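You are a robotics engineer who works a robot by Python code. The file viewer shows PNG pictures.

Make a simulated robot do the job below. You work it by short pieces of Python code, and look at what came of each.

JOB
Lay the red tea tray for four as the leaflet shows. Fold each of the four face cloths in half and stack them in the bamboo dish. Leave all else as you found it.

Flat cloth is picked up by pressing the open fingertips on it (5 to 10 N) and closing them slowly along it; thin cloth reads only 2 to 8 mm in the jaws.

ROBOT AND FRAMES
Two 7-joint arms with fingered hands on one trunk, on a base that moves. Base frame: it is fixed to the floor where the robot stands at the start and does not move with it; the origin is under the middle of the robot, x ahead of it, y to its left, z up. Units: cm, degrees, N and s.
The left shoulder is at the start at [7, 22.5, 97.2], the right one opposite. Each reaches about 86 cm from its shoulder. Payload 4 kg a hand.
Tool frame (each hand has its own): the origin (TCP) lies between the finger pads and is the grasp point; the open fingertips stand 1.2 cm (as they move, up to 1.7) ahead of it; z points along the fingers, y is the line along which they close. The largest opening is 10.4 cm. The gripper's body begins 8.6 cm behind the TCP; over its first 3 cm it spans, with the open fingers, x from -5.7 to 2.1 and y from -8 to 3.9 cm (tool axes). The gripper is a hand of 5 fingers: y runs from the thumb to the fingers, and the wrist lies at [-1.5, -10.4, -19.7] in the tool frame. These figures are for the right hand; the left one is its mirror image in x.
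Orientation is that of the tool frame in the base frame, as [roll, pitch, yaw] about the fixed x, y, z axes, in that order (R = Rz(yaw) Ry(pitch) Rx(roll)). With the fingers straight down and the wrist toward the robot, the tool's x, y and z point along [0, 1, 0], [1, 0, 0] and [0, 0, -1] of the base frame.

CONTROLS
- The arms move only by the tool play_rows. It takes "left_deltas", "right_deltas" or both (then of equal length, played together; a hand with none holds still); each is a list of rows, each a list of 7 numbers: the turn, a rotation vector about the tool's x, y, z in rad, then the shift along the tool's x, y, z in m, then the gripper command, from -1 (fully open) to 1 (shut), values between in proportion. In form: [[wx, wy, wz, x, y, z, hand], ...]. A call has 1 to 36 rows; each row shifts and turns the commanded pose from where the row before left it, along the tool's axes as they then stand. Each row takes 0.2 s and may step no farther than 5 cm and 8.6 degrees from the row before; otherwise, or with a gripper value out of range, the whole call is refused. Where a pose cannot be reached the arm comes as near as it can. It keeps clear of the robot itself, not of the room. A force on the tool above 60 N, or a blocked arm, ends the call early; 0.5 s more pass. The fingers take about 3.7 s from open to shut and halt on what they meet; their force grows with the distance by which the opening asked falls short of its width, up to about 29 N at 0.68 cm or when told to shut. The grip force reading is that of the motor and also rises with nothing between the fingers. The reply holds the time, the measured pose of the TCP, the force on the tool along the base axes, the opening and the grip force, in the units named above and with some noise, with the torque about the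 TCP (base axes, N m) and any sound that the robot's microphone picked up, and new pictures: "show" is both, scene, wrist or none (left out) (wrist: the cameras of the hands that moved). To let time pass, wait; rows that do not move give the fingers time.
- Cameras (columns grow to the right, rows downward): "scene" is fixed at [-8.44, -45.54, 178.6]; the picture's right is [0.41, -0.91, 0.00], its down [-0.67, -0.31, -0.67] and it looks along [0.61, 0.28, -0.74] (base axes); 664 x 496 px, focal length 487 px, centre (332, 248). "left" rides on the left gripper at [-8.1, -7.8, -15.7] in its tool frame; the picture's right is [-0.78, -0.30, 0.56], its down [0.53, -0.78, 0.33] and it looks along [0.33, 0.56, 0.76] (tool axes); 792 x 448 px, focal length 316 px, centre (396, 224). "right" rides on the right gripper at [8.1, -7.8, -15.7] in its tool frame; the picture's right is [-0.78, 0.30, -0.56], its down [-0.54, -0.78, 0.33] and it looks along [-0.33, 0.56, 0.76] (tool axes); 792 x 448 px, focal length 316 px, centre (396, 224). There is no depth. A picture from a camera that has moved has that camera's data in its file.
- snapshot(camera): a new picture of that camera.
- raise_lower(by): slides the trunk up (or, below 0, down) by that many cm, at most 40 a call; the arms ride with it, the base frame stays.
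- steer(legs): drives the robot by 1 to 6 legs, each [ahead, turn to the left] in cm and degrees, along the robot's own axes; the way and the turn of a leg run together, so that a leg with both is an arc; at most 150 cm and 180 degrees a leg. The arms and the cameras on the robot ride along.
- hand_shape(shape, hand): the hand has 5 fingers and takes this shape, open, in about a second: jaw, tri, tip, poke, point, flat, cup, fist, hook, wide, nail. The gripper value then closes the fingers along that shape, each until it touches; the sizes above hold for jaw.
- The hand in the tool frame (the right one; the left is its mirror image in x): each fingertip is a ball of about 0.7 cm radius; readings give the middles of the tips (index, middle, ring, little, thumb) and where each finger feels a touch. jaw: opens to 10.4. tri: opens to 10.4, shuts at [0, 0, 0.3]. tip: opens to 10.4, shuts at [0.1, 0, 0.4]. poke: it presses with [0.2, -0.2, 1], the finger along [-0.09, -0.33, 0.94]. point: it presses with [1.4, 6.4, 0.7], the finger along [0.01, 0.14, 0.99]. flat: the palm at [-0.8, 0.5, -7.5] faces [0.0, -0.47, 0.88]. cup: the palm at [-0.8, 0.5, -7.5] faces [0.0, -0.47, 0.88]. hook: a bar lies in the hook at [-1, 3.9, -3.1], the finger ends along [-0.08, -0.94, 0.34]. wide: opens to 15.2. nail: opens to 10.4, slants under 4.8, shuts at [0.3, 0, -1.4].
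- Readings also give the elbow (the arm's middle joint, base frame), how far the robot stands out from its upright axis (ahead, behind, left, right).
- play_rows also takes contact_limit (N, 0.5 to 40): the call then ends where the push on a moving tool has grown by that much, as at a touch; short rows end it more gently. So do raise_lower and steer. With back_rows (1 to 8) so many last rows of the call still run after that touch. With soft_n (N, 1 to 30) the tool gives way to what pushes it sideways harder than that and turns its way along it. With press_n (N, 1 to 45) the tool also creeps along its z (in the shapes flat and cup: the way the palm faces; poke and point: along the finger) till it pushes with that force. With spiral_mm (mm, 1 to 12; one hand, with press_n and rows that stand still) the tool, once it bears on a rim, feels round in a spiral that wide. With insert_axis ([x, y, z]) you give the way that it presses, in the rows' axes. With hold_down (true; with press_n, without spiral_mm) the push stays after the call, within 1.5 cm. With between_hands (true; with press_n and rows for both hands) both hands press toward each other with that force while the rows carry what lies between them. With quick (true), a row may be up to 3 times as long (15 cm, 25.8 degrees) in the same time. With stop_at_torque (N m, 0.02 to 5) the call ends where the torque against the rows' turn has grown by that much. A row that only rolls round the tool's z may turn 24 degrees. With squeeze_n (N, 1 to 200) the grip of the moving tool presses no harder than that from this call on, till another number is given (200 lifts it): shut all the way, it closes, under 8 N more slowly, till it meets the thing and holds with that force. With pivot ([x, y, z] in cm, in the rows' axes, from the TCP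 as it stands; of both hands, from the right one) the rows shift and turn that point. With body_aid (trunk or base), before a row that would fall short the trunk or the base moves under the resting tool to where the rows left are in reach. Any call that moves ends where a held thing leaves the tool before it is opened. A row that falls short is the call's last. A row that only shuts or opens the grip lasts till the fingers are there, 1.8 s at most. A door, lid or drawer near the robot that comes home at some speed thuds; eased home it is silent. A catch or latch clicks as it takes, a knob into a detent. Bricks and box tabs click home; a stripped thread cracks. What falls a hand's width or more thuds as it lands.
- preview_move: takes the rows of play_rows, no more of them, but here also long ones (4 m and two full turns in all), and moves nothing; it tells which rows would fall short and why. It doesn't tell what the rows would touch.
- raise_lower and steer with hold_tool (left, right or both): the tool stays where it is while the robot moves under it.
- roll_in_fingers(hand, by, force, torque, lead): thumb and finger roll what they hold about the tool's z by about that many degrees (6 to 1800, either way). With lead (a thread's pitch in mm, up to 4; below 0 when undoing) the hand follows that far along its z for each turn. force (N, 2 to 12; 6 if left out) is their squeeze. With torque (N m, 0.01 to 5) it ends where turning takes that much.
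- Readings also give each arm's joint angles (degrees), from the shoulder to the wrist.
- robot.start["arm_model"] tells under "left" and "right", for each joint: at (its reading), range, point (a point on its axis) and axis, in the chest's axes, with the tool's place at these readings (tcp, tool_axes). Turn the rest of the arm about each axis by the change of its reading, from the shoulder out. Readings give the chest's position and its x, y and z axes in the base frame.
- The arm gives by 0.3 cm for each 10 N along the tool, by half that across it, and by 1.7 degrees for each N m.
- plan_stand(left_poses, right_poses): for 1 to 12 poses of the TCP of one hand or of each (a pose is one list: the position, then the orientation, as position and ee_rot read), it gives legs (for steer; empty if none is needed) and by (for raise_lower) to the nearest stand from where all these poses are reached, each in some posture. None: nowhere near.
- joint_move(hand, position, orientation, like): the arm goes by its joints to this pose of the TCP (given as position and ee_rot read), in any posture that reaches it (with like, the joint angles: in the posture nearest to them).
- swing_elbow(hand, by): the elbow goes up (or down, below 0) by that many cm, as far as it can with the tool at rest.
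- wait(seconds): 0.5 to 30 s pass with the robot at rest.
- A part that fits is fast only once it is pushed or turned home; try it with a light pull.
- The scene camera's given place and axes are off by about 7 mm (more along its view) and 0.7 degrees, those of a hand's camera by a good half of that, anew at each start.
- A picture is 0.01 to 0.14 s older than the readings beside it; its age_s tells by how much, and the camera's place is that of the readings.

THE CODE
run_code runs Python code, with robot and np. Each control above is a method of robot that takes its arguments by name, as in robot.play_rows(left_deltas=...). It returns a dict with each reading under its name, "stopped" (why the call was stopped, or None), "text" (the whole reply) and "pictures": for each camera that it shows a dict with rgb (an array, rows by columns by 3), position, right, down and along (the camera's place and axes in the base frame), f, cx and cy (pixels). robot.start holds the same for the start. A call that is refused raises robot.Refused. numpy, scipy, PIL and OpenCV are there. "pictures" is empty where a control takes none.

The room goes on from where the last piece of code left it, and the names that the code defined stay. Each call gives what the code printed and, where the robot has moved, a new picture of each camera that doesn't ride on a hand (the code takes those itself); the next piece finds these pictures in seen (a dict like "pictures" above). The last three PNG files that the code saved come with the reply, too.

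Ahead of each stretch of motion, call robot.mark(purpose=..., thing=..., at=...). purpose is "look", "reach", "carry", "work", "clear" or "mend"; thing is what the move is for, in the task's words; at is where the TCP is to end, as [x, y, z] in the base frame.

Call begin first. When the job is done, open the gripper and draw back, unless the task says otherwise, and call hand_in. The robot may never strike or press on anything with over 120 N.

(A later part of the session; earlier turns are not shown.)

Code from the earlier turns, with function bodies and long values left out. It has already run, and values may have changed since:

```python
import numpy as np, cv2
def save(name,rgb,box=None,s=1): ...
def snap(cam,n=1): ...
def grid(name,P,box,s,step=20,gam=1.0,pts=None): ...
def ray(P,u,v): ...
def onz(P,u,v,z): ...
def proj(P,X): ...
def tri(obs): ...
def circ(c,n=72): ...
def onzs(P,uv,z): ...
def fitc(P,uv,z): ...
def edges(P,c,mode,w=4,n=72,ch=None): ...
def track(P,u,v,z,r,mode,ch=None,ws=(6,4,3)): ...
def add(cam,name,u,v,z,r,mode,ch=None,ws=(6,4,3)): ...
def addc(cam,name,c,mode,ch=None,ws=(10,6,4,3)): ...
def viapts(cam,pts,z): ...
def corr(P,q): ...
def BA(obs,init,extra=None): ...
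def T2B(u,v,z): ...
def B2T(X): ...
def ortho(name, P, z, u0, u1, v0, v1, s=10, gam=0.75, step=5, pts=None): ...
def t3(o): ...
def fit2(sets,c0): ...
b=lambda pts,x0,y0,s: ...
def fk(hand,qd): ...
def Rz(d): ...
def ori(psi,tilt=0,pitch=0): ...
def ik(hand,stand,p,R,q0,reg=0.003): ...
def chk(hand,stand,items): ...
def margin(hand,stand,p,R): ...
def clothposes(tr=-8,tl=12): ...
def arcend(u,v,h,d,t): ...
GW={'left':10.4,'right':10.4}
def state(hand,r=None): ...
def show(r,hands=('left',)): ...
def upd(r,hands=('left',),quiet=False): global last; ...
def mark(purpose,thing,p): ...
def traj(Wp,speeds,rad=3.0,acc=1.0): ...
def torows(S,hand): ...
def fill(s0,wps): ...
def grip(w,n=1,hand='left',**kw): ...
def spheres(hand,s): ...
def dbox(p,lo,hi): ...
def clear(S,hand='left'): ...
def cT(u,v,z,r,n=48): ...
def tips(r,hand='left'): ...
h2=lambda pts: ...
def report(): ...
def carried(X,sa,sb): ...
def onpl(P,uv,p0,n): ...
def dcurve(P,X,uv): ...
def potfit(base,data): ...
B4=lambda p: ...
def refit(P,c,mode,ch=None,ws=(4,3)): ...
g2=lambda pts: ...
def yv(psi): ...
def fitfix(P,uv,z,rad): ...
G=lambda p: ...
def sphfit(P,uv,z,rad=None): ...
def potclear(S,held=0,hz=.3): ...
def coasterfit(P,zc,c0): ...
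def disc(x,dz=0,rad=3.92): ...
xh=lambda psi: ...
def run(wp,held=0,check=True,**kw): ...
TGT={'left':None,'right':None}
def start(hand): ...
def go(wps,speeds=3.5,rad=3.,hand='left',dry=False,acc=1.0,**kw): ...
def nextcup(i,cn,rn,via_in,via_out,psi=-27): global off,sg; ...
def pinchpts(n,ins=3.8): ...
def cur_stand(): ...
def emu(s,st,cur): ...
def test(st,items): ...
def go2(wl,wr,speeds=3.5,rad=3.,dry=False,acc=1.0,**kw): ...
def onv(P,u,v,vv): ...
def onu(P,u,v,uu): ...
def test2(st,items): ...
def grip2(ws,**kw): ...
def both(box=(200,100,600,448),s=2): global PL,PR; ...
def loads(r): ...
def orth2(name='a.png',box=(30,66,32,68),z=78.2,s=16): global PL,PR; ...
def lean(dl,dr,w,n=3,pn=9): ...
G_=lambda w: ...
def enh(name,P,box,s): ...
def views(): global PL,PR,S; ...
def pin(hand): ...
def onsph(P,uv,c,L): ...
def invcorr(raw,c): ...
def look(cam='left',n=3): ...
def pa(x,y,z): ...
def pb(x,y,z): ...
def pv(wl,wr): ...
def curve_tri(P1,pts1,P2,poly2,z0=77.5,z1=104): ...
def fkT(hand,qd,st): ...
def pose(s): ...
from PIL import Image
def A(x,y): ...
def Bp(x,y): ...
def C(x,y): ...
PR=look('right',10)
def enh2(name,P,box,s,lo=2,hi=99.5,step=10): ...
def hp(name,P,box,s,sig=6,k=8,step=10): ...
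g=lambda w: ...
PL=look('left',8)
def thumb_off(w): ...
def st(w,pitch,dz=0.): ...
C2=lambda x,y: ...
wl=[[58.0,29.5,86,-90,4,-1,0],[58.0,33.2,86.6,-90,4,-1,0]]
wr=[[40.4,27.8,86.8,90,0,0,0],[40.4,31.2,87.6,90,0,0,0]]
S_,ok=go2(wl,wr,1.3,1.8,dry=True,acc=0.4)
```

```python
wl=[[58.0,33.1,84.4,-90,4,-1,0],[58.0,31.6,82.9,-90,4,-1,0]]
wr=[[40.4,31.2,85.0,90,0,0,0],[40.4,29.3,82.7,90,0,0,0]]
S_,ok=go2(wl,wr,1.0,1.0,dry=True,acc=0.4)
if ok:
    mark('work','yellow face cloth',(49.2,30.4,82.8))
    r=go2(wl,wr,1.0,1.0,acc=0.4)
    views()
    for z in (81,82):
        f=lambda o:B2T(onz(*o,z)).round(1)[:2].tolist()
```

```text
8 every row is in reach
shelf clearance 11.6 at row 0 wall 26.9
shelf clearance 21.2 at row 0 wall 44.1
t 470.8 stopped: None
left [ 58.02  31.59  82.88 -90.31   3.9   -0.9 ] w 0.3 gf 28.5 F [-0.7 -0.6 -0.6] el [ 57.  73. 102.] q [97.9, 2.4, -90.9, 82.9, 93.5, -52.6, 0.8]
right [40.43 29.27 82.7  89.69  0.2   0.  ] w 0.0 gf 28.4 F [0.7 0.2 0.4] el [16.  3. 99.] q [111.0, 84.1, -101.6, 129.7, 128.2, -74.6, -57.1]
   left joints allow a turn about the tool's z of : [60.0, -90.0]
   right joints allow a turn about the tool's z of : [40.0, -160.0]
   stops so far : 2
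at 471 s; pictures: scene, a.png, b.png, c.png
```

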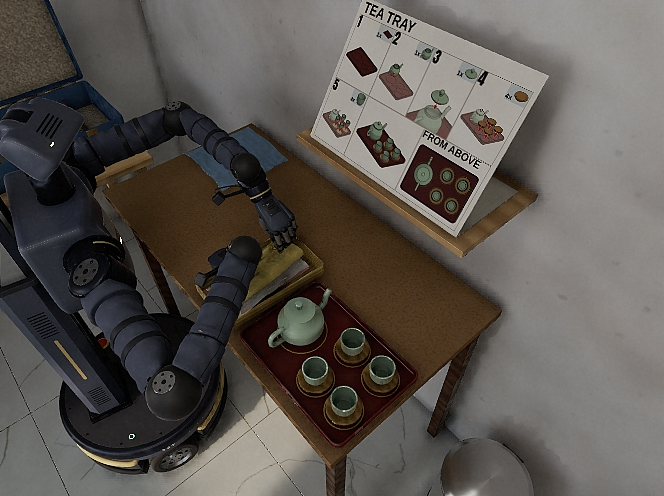

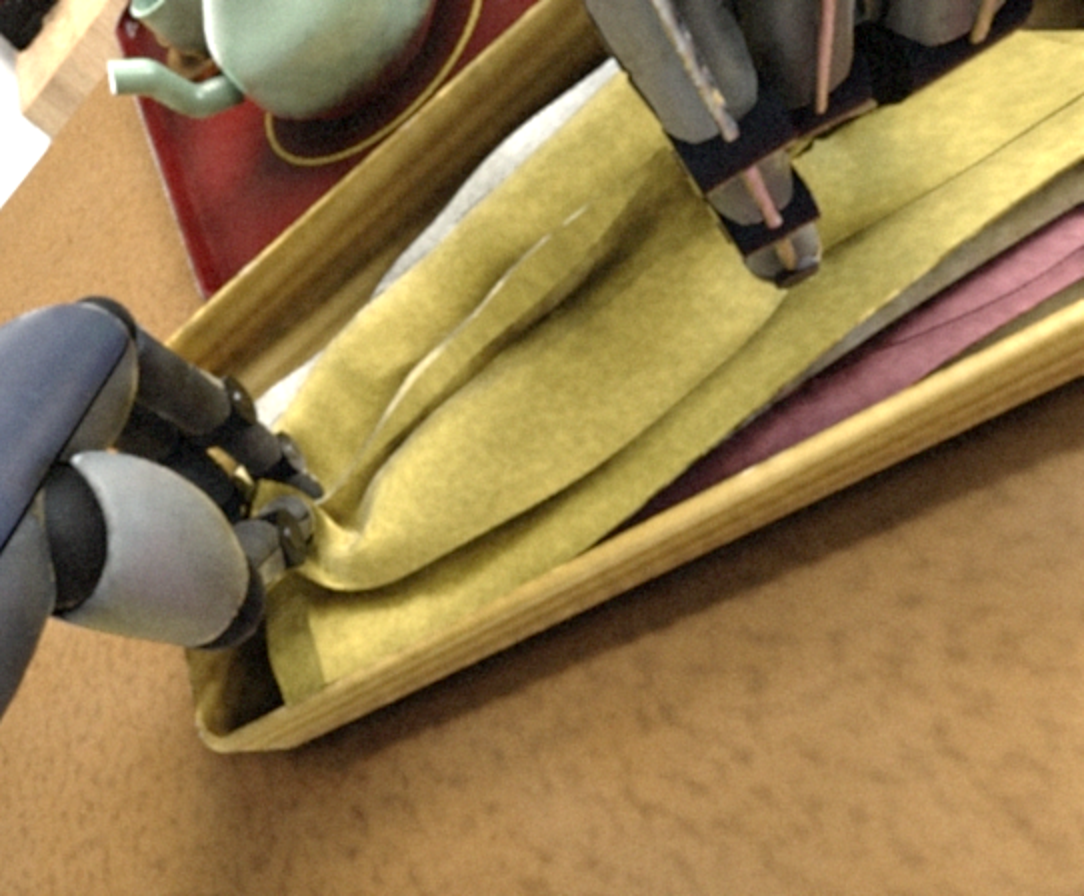

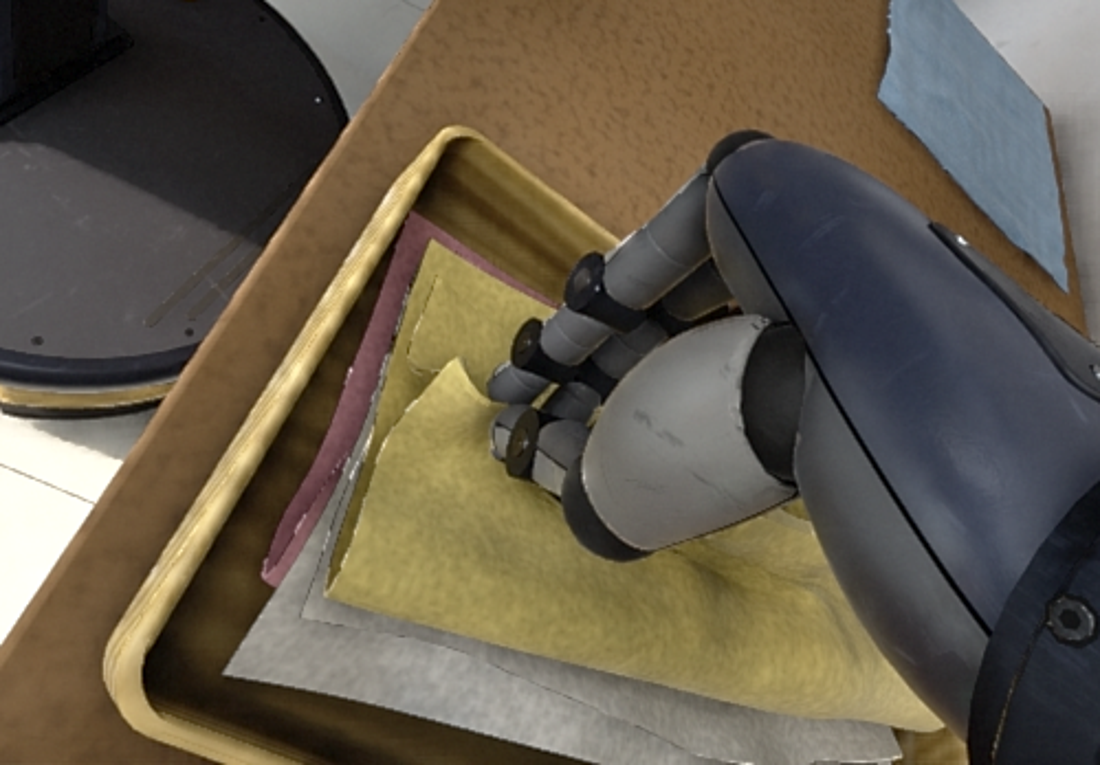

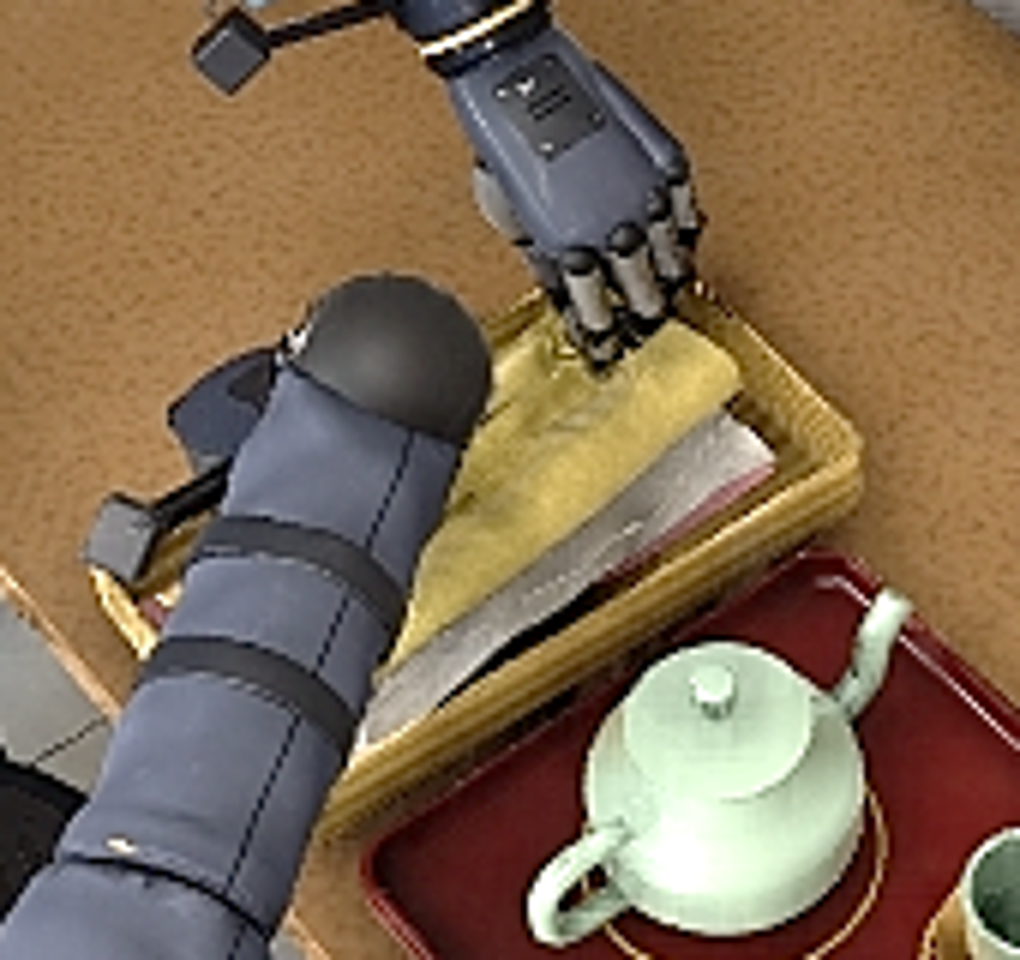

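```python
mark('clear','yellow face cloth',(49.2,29.7,82.6))
n=9
SL=np.linspace(start('left'),[58.0,31.0,82.7,-90,4,-1,5.2],n+1); SR=np.linspace(start('right'),[40.4,28.4,82.4,90,0,0,5.2],n+1)
SL[1:,6]=SR[1:,6]=np.linspace(1.3,5.2,n)
r=robot.play_rows(left_deltas=torows(SL,'left'),right_deltas=torows(SR,'right')); GW['left']=GW['right']=5.2; TGT['left']=SL[-1].copy(); TGT['right']=SR[-1].copy(); upd(r,('left','right'))
views()
```

```text
t 473.1 stopped: None
left [ 58.02  30.88  82.73 -90.31   3.9   -0.9 ] w 5.04 gf 0.0 F [ 0.9 -0.7 -0.9] el [ 57.  73. 102.] q [97.7, 1.2, -90.9, 81.5, 93.5, -52.6, 0.4]
right [40.33 28.4  82.46 89.69  0.1  -0.  ] w 4.9 gf 0.1 F [-1.   0.8  0. ] el [15.  3. 99.] q [110.6, 85.3, -101.5, 129.0, 128.1, -75.6, -58.6]
   left joints allow a turn about the tool's z of : [60.0, -90.0]
   right joints allow a turn about the tool's z of : [40.0, -160.0]
   stops so far : 2
at 473 s; pictures: scene, a.png, b.png, c.png
```

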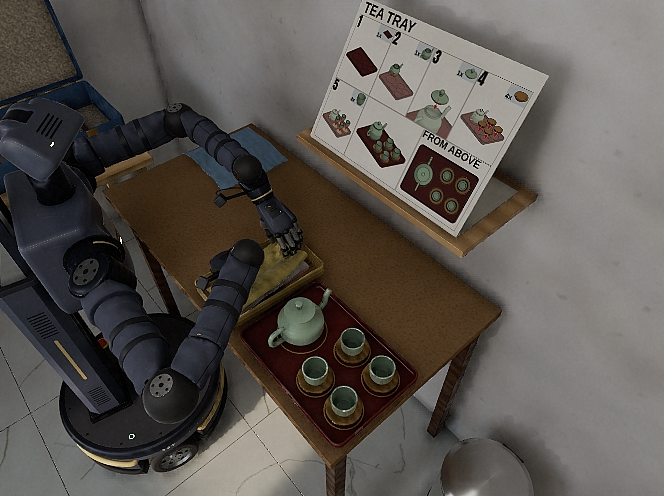

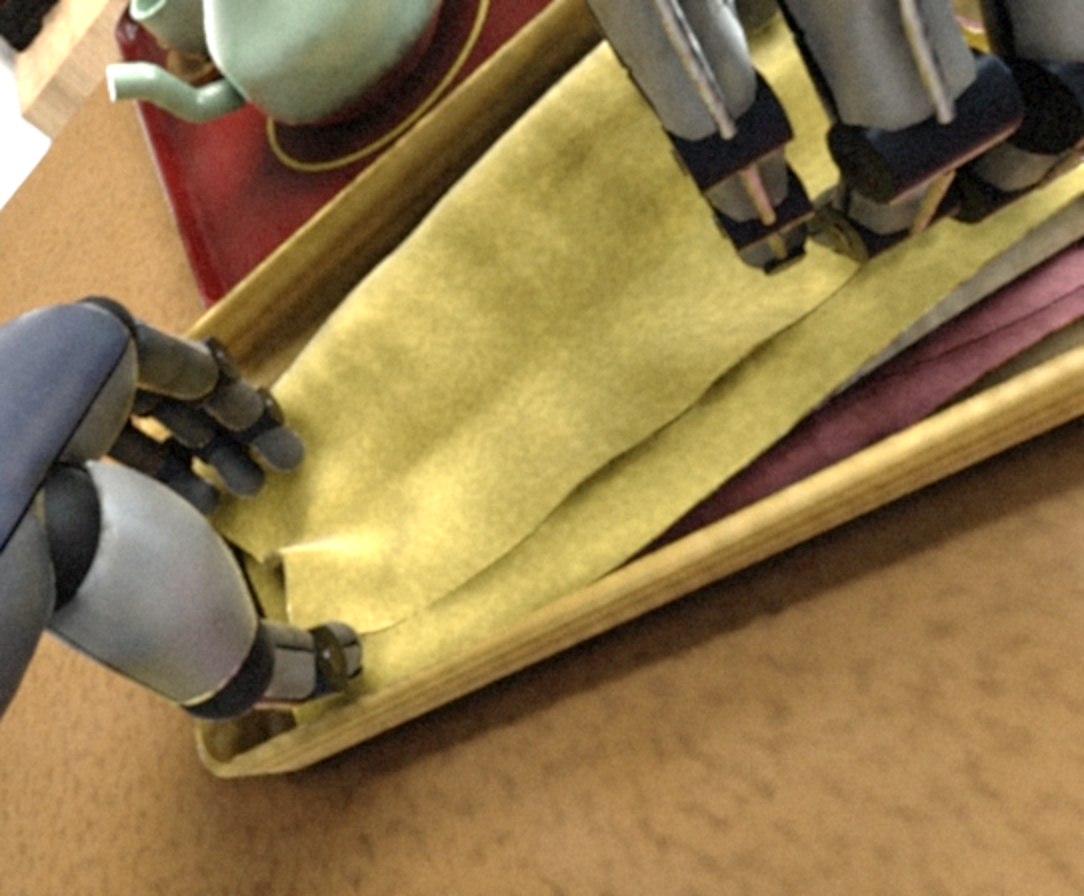

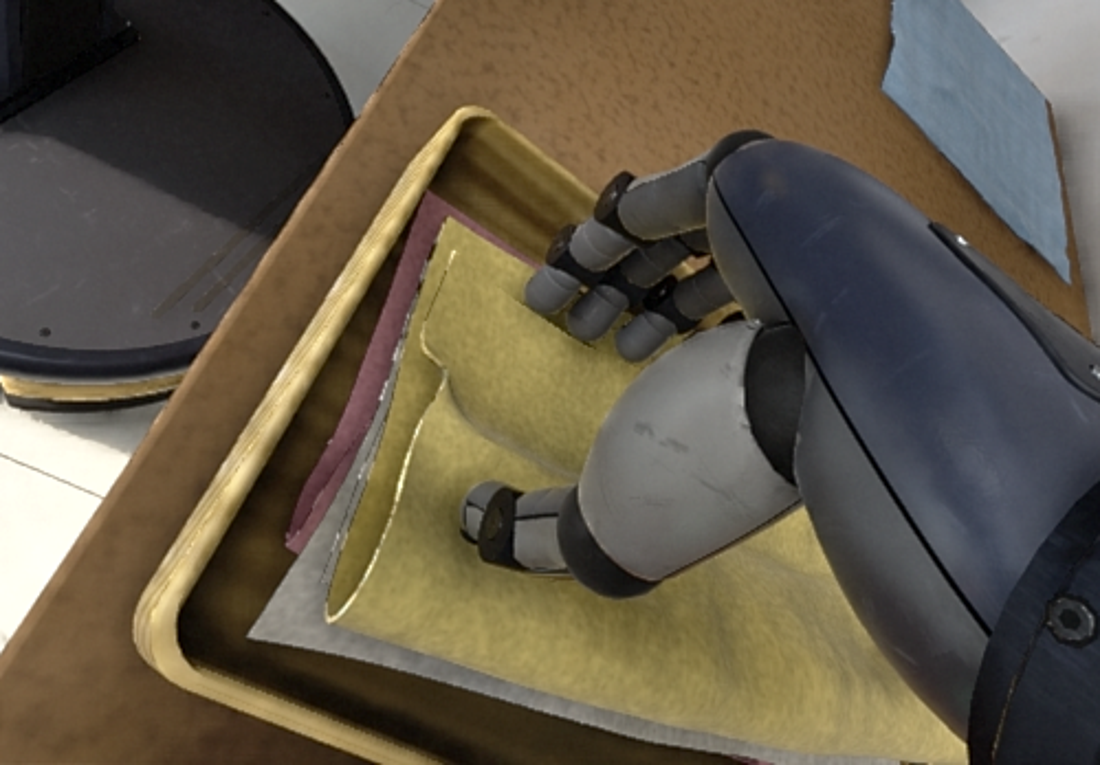

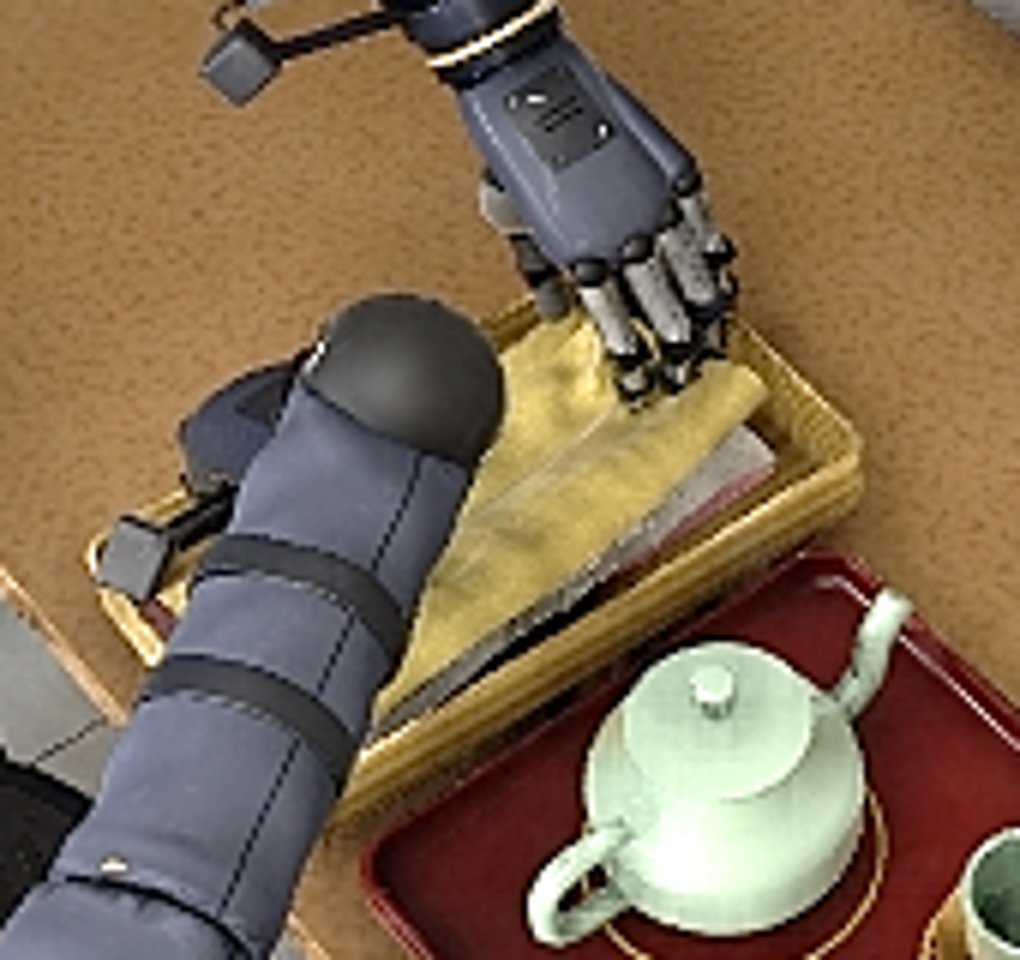

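```python
wl=[[58.0,30.4,83.6,-90,4,-1,6.2],[58.0,31.5,89,-90,6,-1,7]]
wr=[[40.4,27.9,83.3,90,0,0,6.2],[40.4,30.5,89,90,0,0,7]]
S_,ok=go2(wl,wr,[0.6,2],0.8,dry=True,acc=0.7)
if ok:
    mark('clear','yellow face cloth',(49.2,31,89))
    r=go2(wl,wr,[0.6,2],0.8,acc=0.7)
    views()
```

```text
7 every row is in reach
shelf clearance 9.5 at row 7 wall 26.9
shelf clearance 21.0 at row 7 wall 44.1
t 474.9 stopped: None
left [ 58.06  31.48  89.   -90.01   5.8   -1.3 ] w 7.08 gf 0.0 F [ 0.5 -1.4 -2.1] el [ 56.  73. 105.] q [103.4, 2.0, -87.2, 81.7, 96.6, -56.8, 0.6]
right [40.35 30.48 89.05 89.99 -0.1   0.2 ] w 7.13 gf 0.1 F [-1.2  0.7 -0.7] el [ 17.   3. 101.] q [116.1, 80.5, -94.3, 128.0, 135.0, -80.0, -49.9]
   left joints allow a turn about the tool's z of : [60.0, -90.0]
   right joints allow a turn about the tool's z of : [50.0, -150.0]
   stops so far : 2
at 475 s; pictures: scene, a.png, b.png, c.png
```

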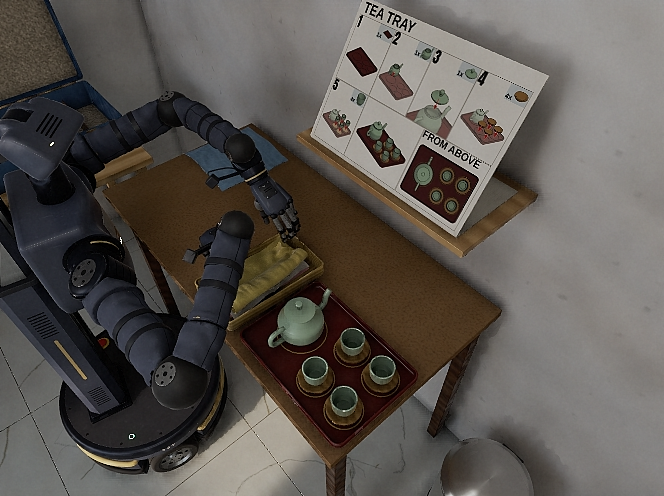

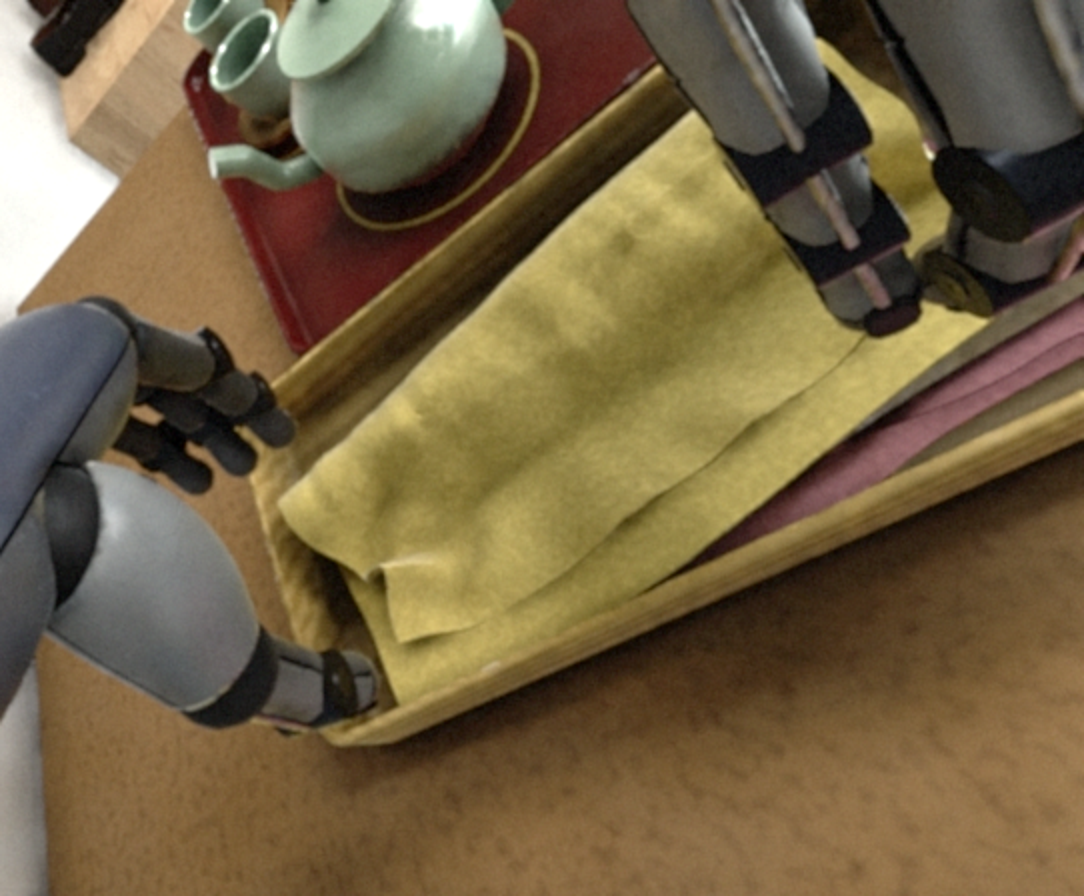

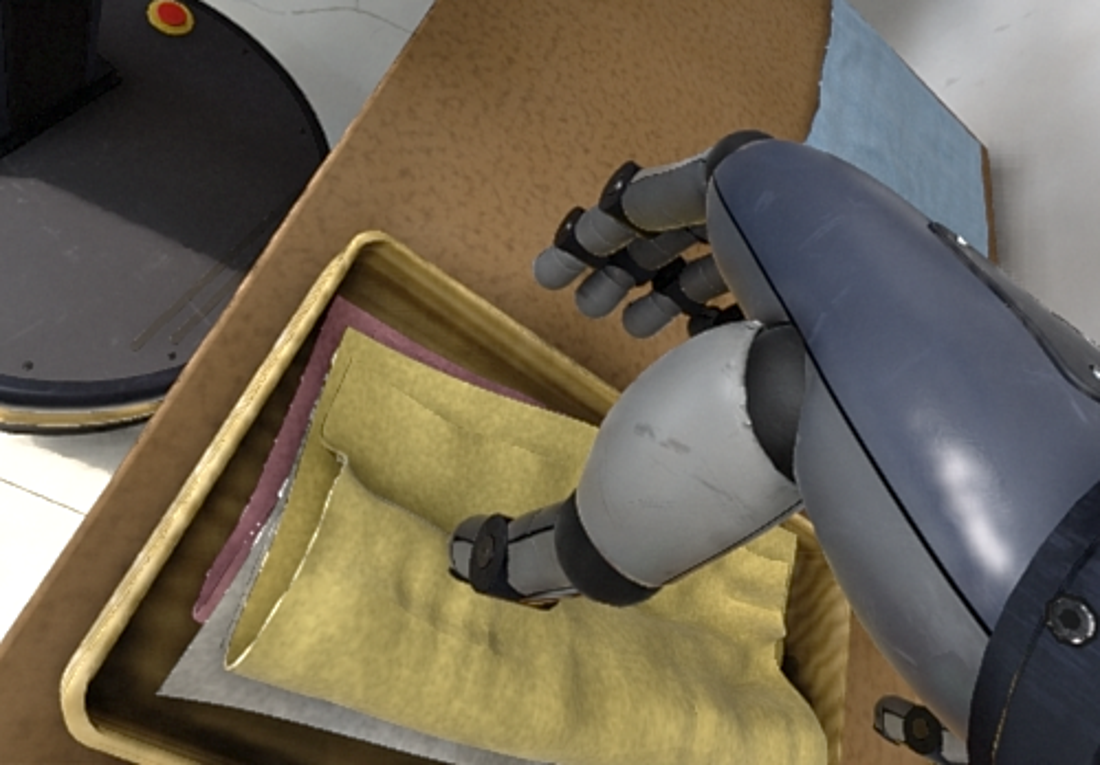

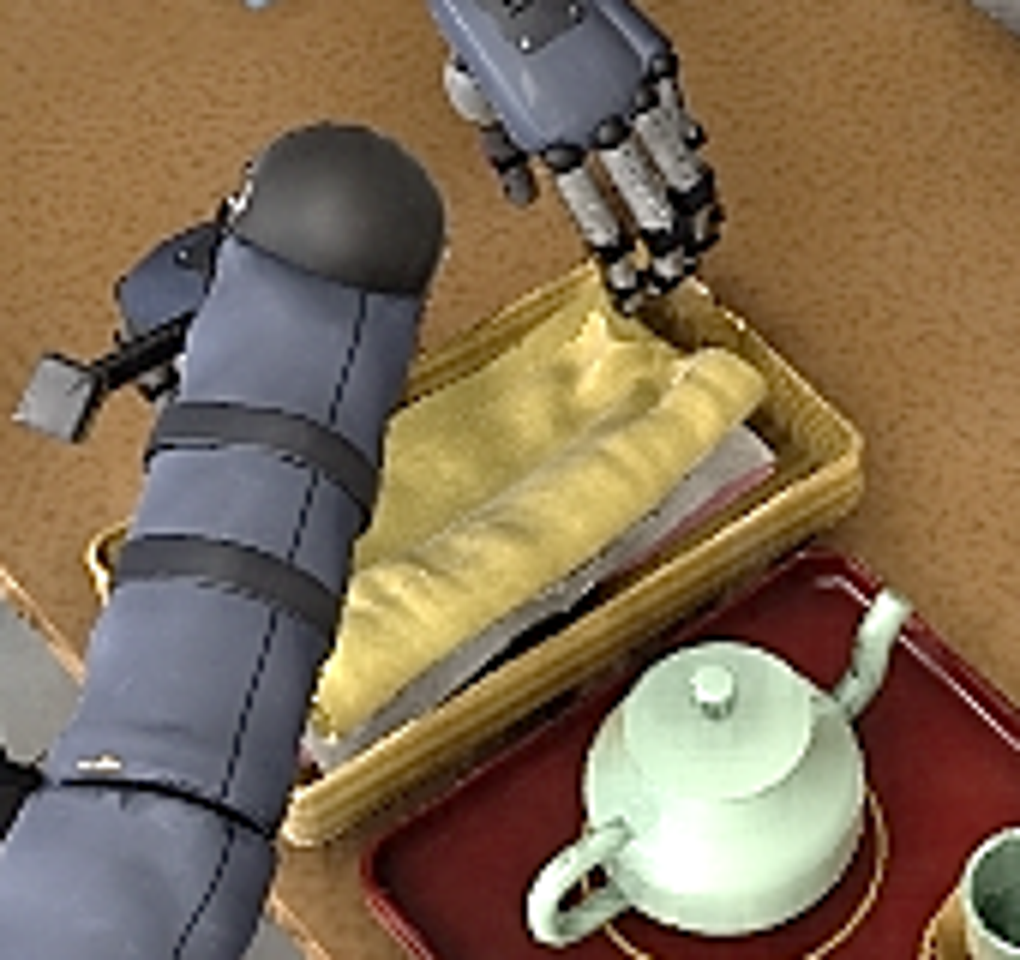

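```python
Image.fromarray(np.hstack([ortho(None,P_,81.8,32,68,15,41,20) for P_ in (PL,PR)])).save('a.png')
print('far top corner',t3([A(398,641),Bp(790,565)]),'far ridge',t3([A(383,566),Bp(783,637)]))
print('near fold',t3([Bp(228,665),C(330,730)]),'near kink',t3([Bp(343,460),A(930,150)]))
print('far fold',t3([A(280,503),C(765,392)]))
for z in (81,82):
    f=lambda o:B2T(onz(*o,z)).round(1)[:2].tolist()
    print(z,'near bottom',f(Bp(348,328)),'near top',f(Bp(352,357)),'far top',f(A(398,641)),'far bottom',f(Bp(797,535)),f(A(398,700)))
```

```text
far top corner (array([59.6, 33.2, 81.9]), [array([-0.7, -0.2]), array([-0.4, -0.4])]) far ridge (array([59.2, 30.1, 82. ]), [array([-4.1, -1.2]), array([-2.7, -3. ])])
near fold (array([37.9, 22. , 81.1]), [array([-1.1, -0.5]), array([ 0.2, -0.2])]) near kink (array([38.3, 28.4, 81.5]), [array([-0.3, -0.8]), array([-1.4,  0.2])])
far fold (array([62.7, 24.6, 81.3]), [array([ 2.1, -0.9]), array([ 0.5, -0.6])])
81 near bottom [36.4, 32.8] near top [37.1, 31.9] far top [60.0, 33.0] far bottom [61.1, 35.2] [61.0, 34.9]
82 near bottom [36.3, 32.3] near top [36.9, 31.5] far top [59.5, 33.3] far bottom [59.9, 34.7] [60.4, 35.1]
at 475 s; pictures: a.png
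```

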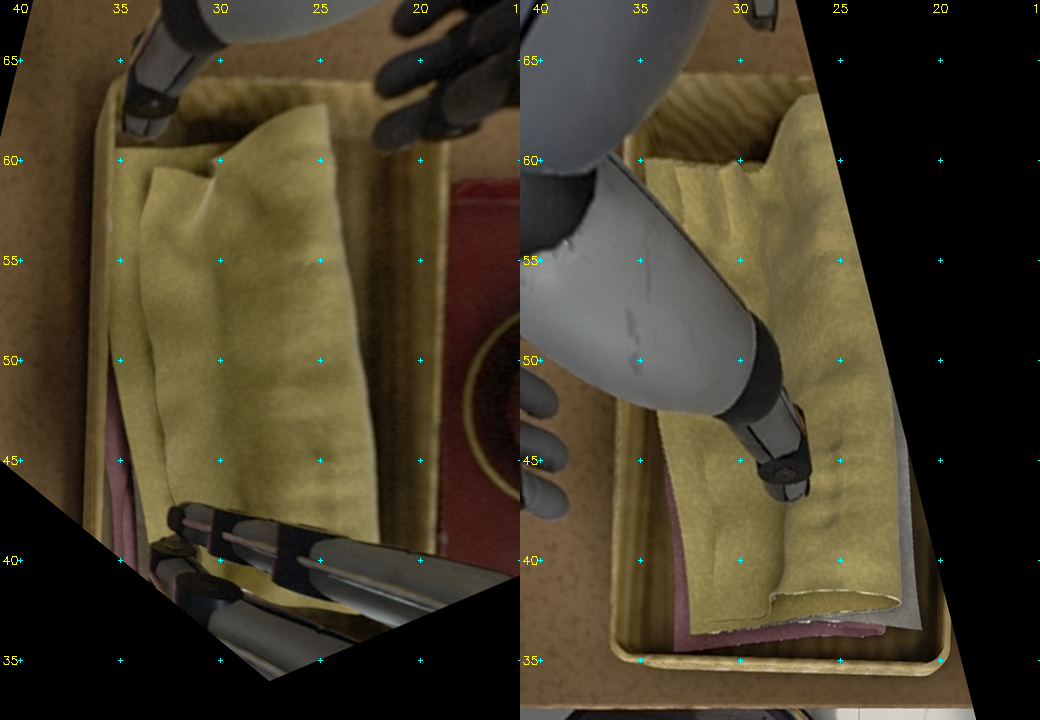

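```python
def sm(u,vfix,w,z,psi,tilt):  # edge-side digit fixed at vfix
    return [u,vfix-w/2-0.75,z,psi,tilt,-1,w]
prof=[(6.3,88.7),(5.7,88.3),(5.1,87.8),(4.5,87.2),(3.9,86.6),(3.3,86.0),(2.8,85.4),(2.8,84.8),(2.8,84.0),(3.1,83.1),(3.45,82.2),(3.8,81.4),(4.15,80.7),(4.5,80.25),(4.85,80.1),(5.2,80.1),(5.55,80.5),(5.9,81.4),(6.25,82.8),(6.6,84.4),(7,86),(7,87.2),(7,87.8)]
sl,sr=start('left'),start('right')
SL=[sl];SR=[sr]
for i,(w,z) in enumerate(prof):
    a=min(1,(i+1)/7); a=a*a*(3-2*a)
    L=np.array(sm(56.2,31.8,w-0.3,z,-90,4)); R=np.array(sm(41,30.6,w,z,90,0))
    for X,s0_ in ((L,sl),(R,sr)):
        X[[0,1,4,5]]=s0_[[0,1,4,5]]*(1-a)+X[[0,1,4,5]]*a
    if i>=16: # on the way up keep the TCP over the same place
        L[1]=SL[-1][1]-(0.15 if i<18 else 0); R[1]=SR[-1][1]-(0.15 if i<18 else 0)
    SL.append(L);SR.append(R)
SL,SR=np.array(SL),np.array(SR); print(np.hstack([SL[:,[0,1,2,6]],SR[:,[0,1,2,6]]]).round(2))
t=robot.preview_move(left_deltas=torows(SL,'left'),right_deltas=torows(SR,'right'))['text']; print(t.split('\n')[0])
if t.startswith('every'):
    mark('work','yellow face cloth',(48.6,28,80.1))
    r=robot.play_rows(left_deltas=torows(SL,'left'),right_deltas=torows(SR,'right')); GW['left'],GW['right']=SL[-1,6],SR[-1,6]
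    TGT['left']=None if r['stopped'] else SL[-1].copy(); TGT['right']=None if r['stopped'] else SR[-1].copy(); upd(r,('left','right'))
    views()
```

```text
[[58.02 31.49 89.    7.   40.38 30.49 89.02  7.  ]
 [57.92 31.3  88.7   6.   40.42 30.28 88.7   6.3 ]
 [57.66 30.87 88.3   5.4  40.5  29.8  88.3   5.7 ]
 [57.3  30.37 87.8   4.8  40.62 29.24 87.8   5.1 ]
 [56.92 29.95 87.2   4.2  40.76 28.74 87.2   4.5 ]
 [56.56 29.69 86.6   3.6  40.88 28.41 86.6   3.9 ]
 [56.3  29.66 86.    3.   40.97 28.33 86.    3.3 ]
 [56.2  29.8  85.4   2.5  41.   28.45 85.4   2.8 ]
 [56.2  29.8  84.8   2.5  41.   28.45 84.8   2.8 ]
 [56.2  29.8  84.    2.5  41.   28.45 84.    2.8 ]
 [56.2  29.65 83.1   2.8  41.   28.3  83.1   3.1 ]
 [56.2  29.48 82.2   3.15 41.   28.12 82.2   3.45]
 [56.2  29.3  81.4   3.5  41.   27.95 81.4   3.8 ]
 [56.2  29.12 80.7   3.85 41.   27.78 80.7   4.15]
 [56.2  28.95 80.25  4.2  41.   27.6  80.25  4.5 ]
 [56.2  28.78 80.1   4.55 41.   27.42 80.1   4.85]
 [56.2  28.6  80.1   4.9  41.   27.25 80.1   5.2 ]
 [56.2  28.45 80.5   5.25 41.   27.1  80.5   5.55]
 [56.2  28.3  81.4   5.6  41.   26.95 81.4   5.9 ]
 [56.2  28.3  82.8   5.95 41.   26.95 82.8   6.25]
 [56.2  28.3  84.4   6.3  41.   26.95 84.4   6.6 ]
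 [56.2  28.3  86.    6.7  41.   26.95 86.    7.  ]
 [56.2  28.3  87.2   6.7  41.   26.95 87.2   7.  ]
 [56.2  28.3  87.8   6.7  41.   26.95 87.8   7.  ]]
every row is in reach
t 479.9 stopped: None
left [ 56.17  28.24  87.84 -90.11   4.1   -1.  ] w 6.67 gf 0.1 F [-0.4 -0.6 -1.3] el [ 55.  70. 105.] q [102.5, -3.8, -87.5, 76.9, 96.6, -56.5, 1.8]
right [41.01 26.95 87.8  89.99 -0.4  -1.  ] w 6.83 gf 0.0 F [-0.7  0.  -0.5] el [16.  3. 99.] q [110.3, 84.1, -91.5, 123.5, 134.4, -83.6, -57.3]
   left joints allow a turn about the tool's z of : [50.0, -70.0]
   right joints allow a turn about the tool's z of : [60.0, -140.0]
   stops so far : 2
at 480 s; pictures: scene, a.png, b.png, c.png
```

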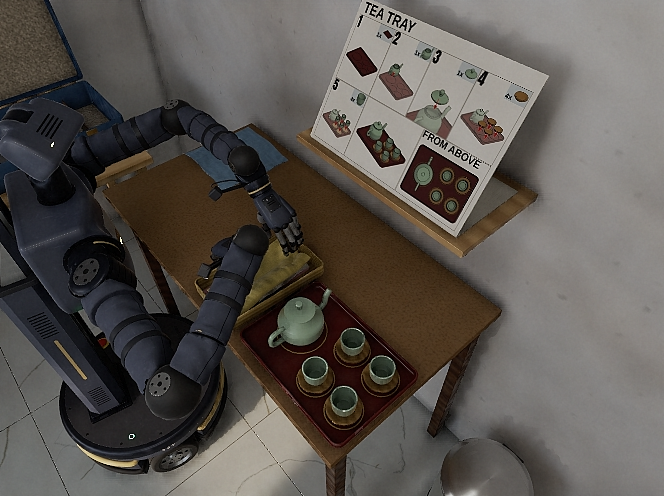

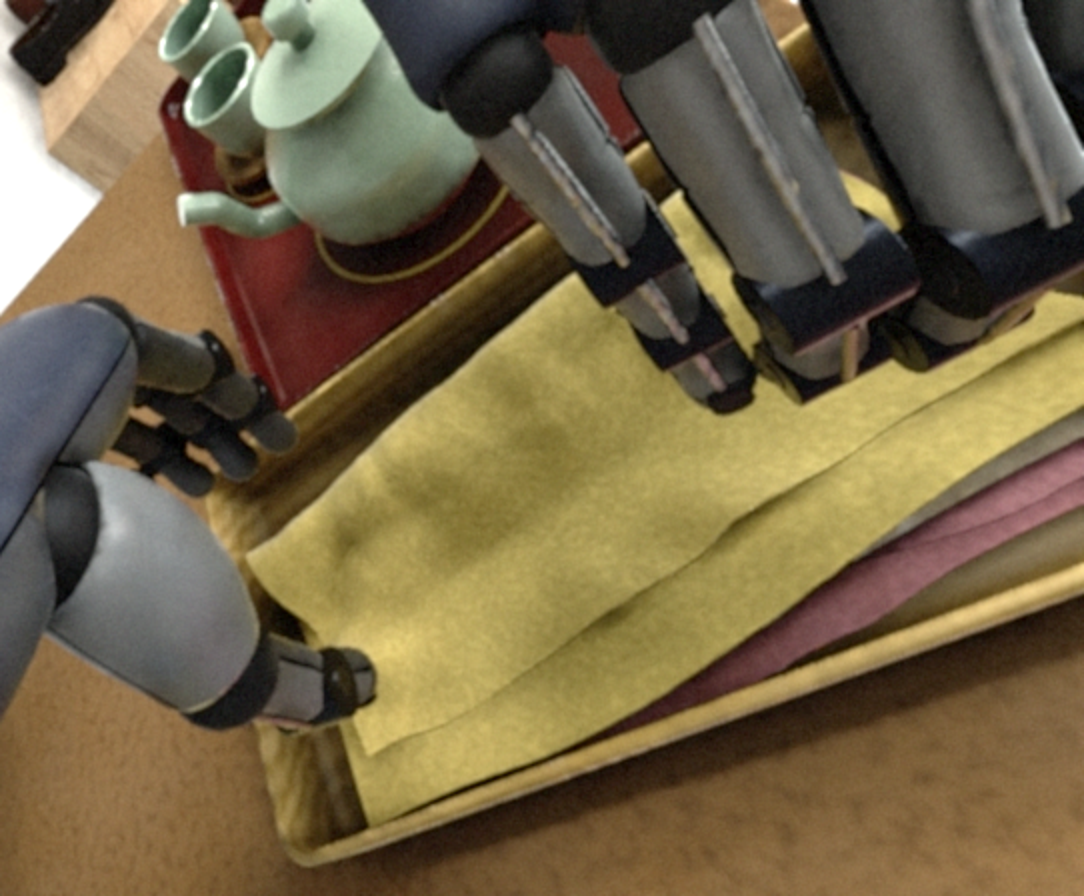

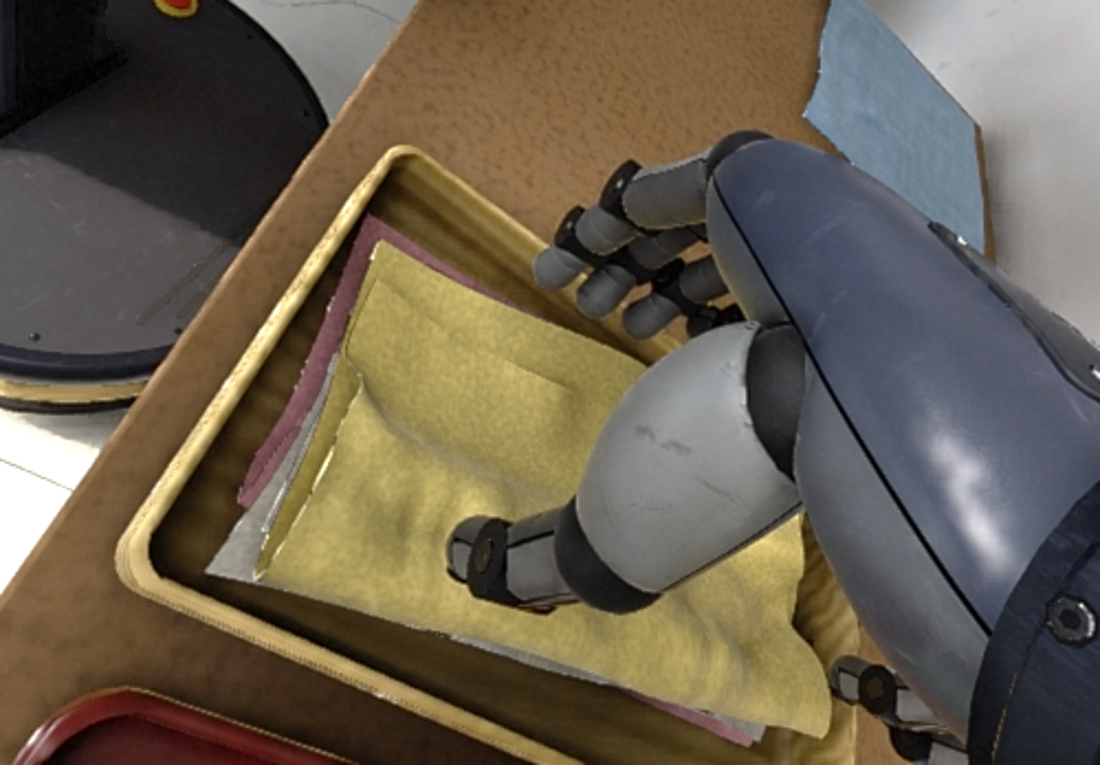

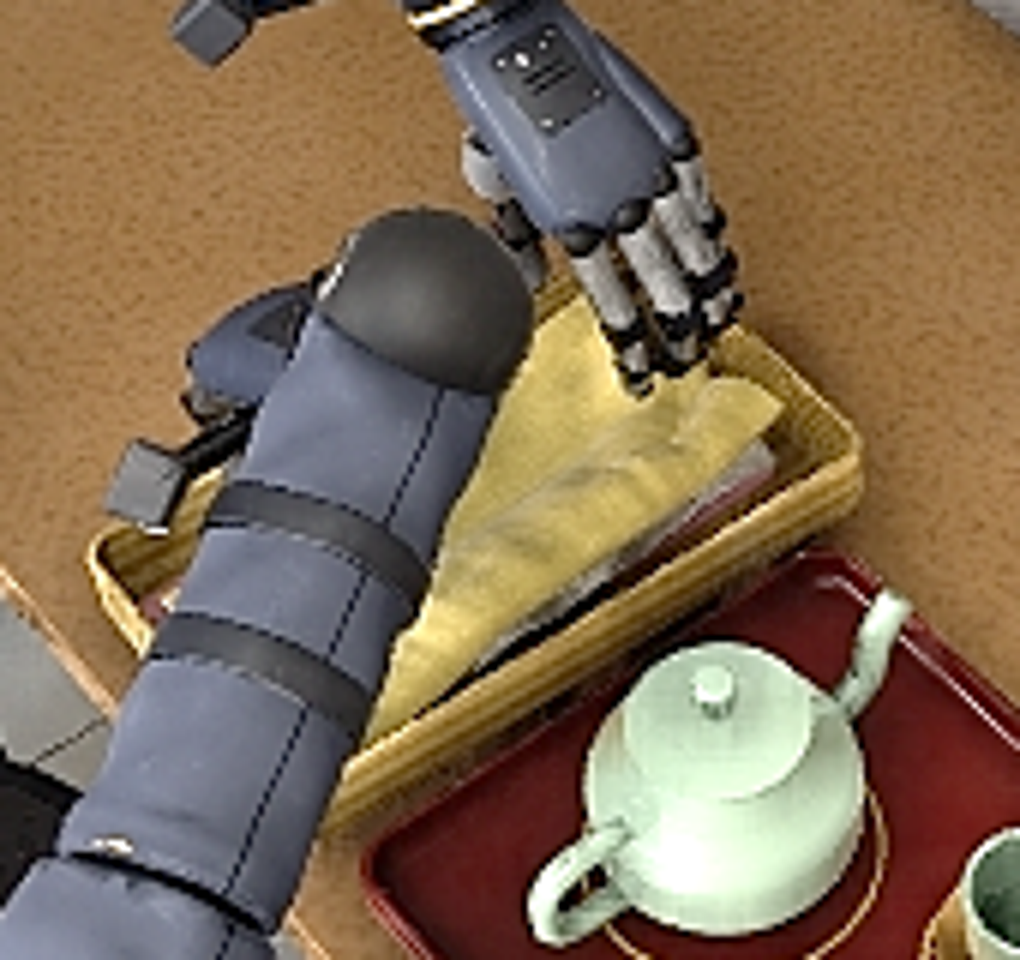

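```python
wl=[[58,37,91,-90,7,-1,7],[72,58,91,-90,5,-1,7],[82.6,68.4,84,-90,5,-1,7]]
wr=[[41,37,91.5,90,0,0,7],[54.5,58,91,90,0,-1,7],[64.7,68.7,84,90,0,-1,7]]
pv(wl+[[82.9,68.4,79,-90,4],[82.5,72,92,-90,7],[80,72,100,-90,8]],wr+[[64.8,68.7,79],[64.8,72,92],[62.3,72,100]])
S_,ok=go2(wl,wr,[3.5,3.5,3.0],[5,6],dry=True)
if ok:
    mark('reach','blue face cloth',(73.6,68.5,84))
    r=go2(wl,wr,[3.5,3.5,3.0],[5,6])
    orth2('a.png',(56,92,56,78),78.15,22)
```

```text
every row is in reach
19 every row is in reach
shelf clearance 9.5 at row 0 wall 2.4
shelf clearance 13.4 at row 10 wall 19.8
t 484.1 stopped: None
left [ 82.6   68.51  84.05 -90.01   4.8   -0.9 ] w 6.97 gf 0.0 F [-0.3 -0.6 -2.6] el [55. 93. 98.] q [90.4, 36.9, -77.5, 57.2, 114.0, -77.8, -61.9]
right [64.59 68.76 83.99 90.19  0.2  -1.  ] w 6.83 gf 0.0 F [-0.5 -0.2  0.2] el [ 49.  32. 105.] q [103.1, -1.0, -98.1, 69.9, 128.2, -55.4, -38.8]
   left joints allow a turn about the tool's z of : [30.0, -110.0]
   right joints allow a turn about the tool's z of : [50.0, -40.0]
   stops so far : 2
at 484 s; pictures: scene, a.png
```

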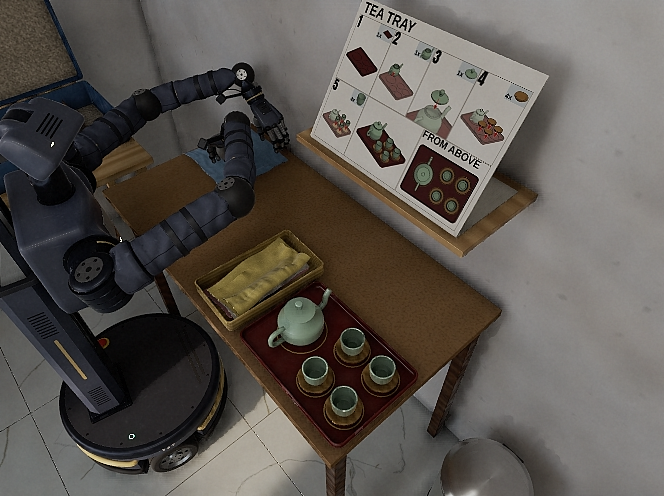

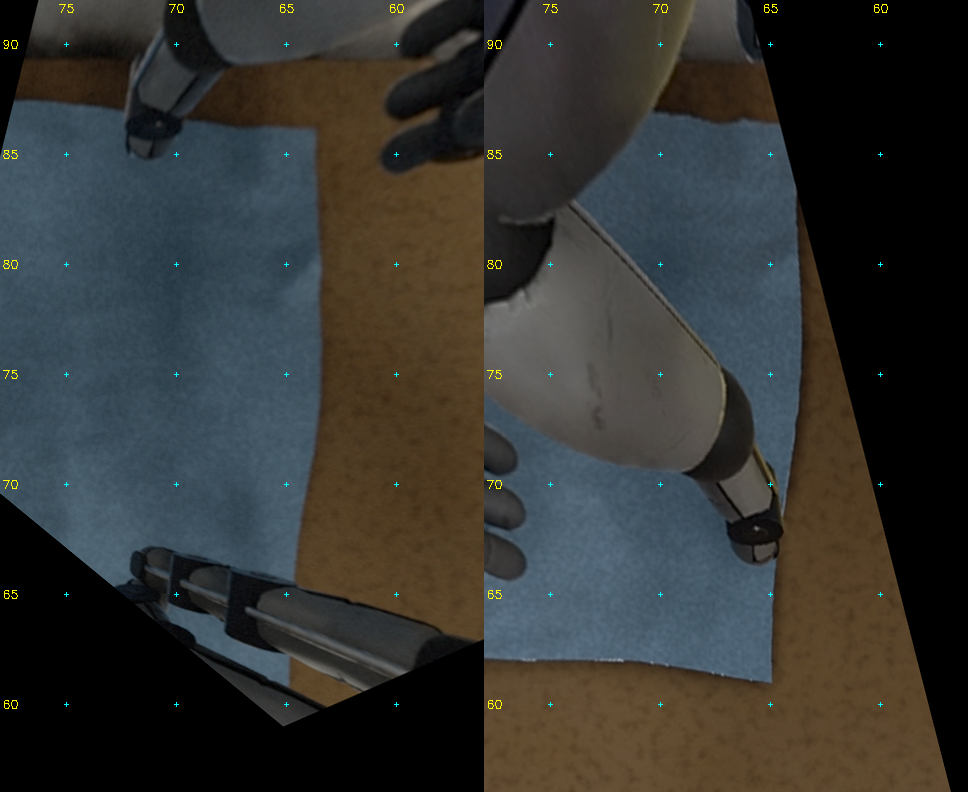

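```python
wl=[[82.9,68.25,81.5,-90,3,-1,7.0],[82.9,68.25,79.5,-90,3,-1,7.0]]
wr=[[64.7,68.7,81.5,90,0,-1,7.0],[64.7,68.7,79.5,90,0,-1,7.0]]
S_,ok=go2(wl,wr,[2,1.2],1.5,dry=True,acc=0.7)
if ok:
    mark('reach','blue face cloth',(73.8,68.5,79.4))
    r=go2(wl,wr,[2,1.2],1.5,acc=0.7)
    r=grip2([7]*3,press_n=8)
    if r['left_force'][2]>4 and r['right_force'][2]>4:
        r=grip2([0,0],press_n=8)
        print(r['left_fingertips'],r['right_fingertips'])
    views()
```

```text
6 every row is in reach
shelf clearance 36.9 at row 0 wall 1.9
shelf clearance 23.7 at row 0 wall 19.8
t 485.8 stopped: None
left [ 82.93  68.31  79.5  -89.91   3.1   -1.  ] w 6.97 gf 0.1 F [-0.7 -0.9 -1.7] el [55. 92. 96.] q [86.7, 35.8, -79.4, 54.8, 115.2, -75.0, -64.9]
right [64.63 68.72 79.45 90.19  0.2  -1.  ] w 6.83 gf 0.1 F [0.1 0.3 0.8] el [ 49.  32. 102.] q [99.2, -1.0, -100.8, 71.0, 126.0, -51.3, -40.0]
   left joints allow a turn about the tool's z of : [30.0, -200.0]
   right joints allow a turn about the tool's z of : [50.0, -40.0]
   stops so far : 2
t 486.9 stopped: None
left [ 82.86  68.2   79.17 -89.91   3.4   -0.7 ] w 6.95 gf 0.1 F [-0.6 -0.5  6.6] el [55. 92. 96.] q [86.3, 35.6, -79.4, 54.8, 114.8, -74.7, -64.9]
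right [64.58 68.75 79.1  90.09 -0.1  -1.  ] w 6.83 gf 0.2 F [-0.4  0.4  7.2] el [ 49.  32. 102.] q [98.7, -1.1, -101.0, 70.9, 125.4, -50.9, -39.9]
   left_mean force : [-0.88, -0.47, 3.99]
   left_touch : [None, None, None, None, [-0.4, -4.87, 1.12]]
   right_mean force : [-0.27, -0.02, 3.77]
   right_touch : [None, None, None, None, [0.39, -4.94, 1.12]]
   left joints allow a turn about the tool's z of : [30.0, -200.0]
   right joints allow a turn about the tool's z of : [50.0, -40.0]
   stops so far : 2
t 490.6 stopped: None
left [ 82.43  68.24  79.23 -90.01   3.    -1.5 ] w 0.3 gf 29.2 F [-9.3  2.3 10.9] el [55. 92. 96.] q [85.9, 35.9, -78.9, 55.1, 115.3, -74.8, -65.1]
right [64.4  68.93 79.13 90.19 -0.2  -1.3 ] w 1.01 gf 28.8 F [0.2 2.6 7.7] el [ 49.  32. 102.] q [98.5, -1.0, -100.8, 71.0, 125.3, -50.6, -39.9]
   left_mean force : [-3.02, 0.24, 9.31]
   right_mean force : [0.78, 1.3, 6.39]
   left joints allow a turn about the tool's z of : [30.0, -120.0]
   right joints allow a turn about the tool's z of : [50.0, -40.0]
   stops so far : 2
[[-0.44, 0.62, 0.45], [1.37, 0.48, 0.4], [2.79, -0.02, 0.13], [4.35, 3.85, -1.18], [0.29, -0.09, -0.19]] [[0.5, 0.71, 0.16], [-1.18, 0.25, 0.21], [-2.79, 0.29, 0.05], [-4.33, 4.1, -1.19], [0.11, -0.73, -0.1]]
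at 491 s; pictures: scene, a.png, b.png, c.png
```

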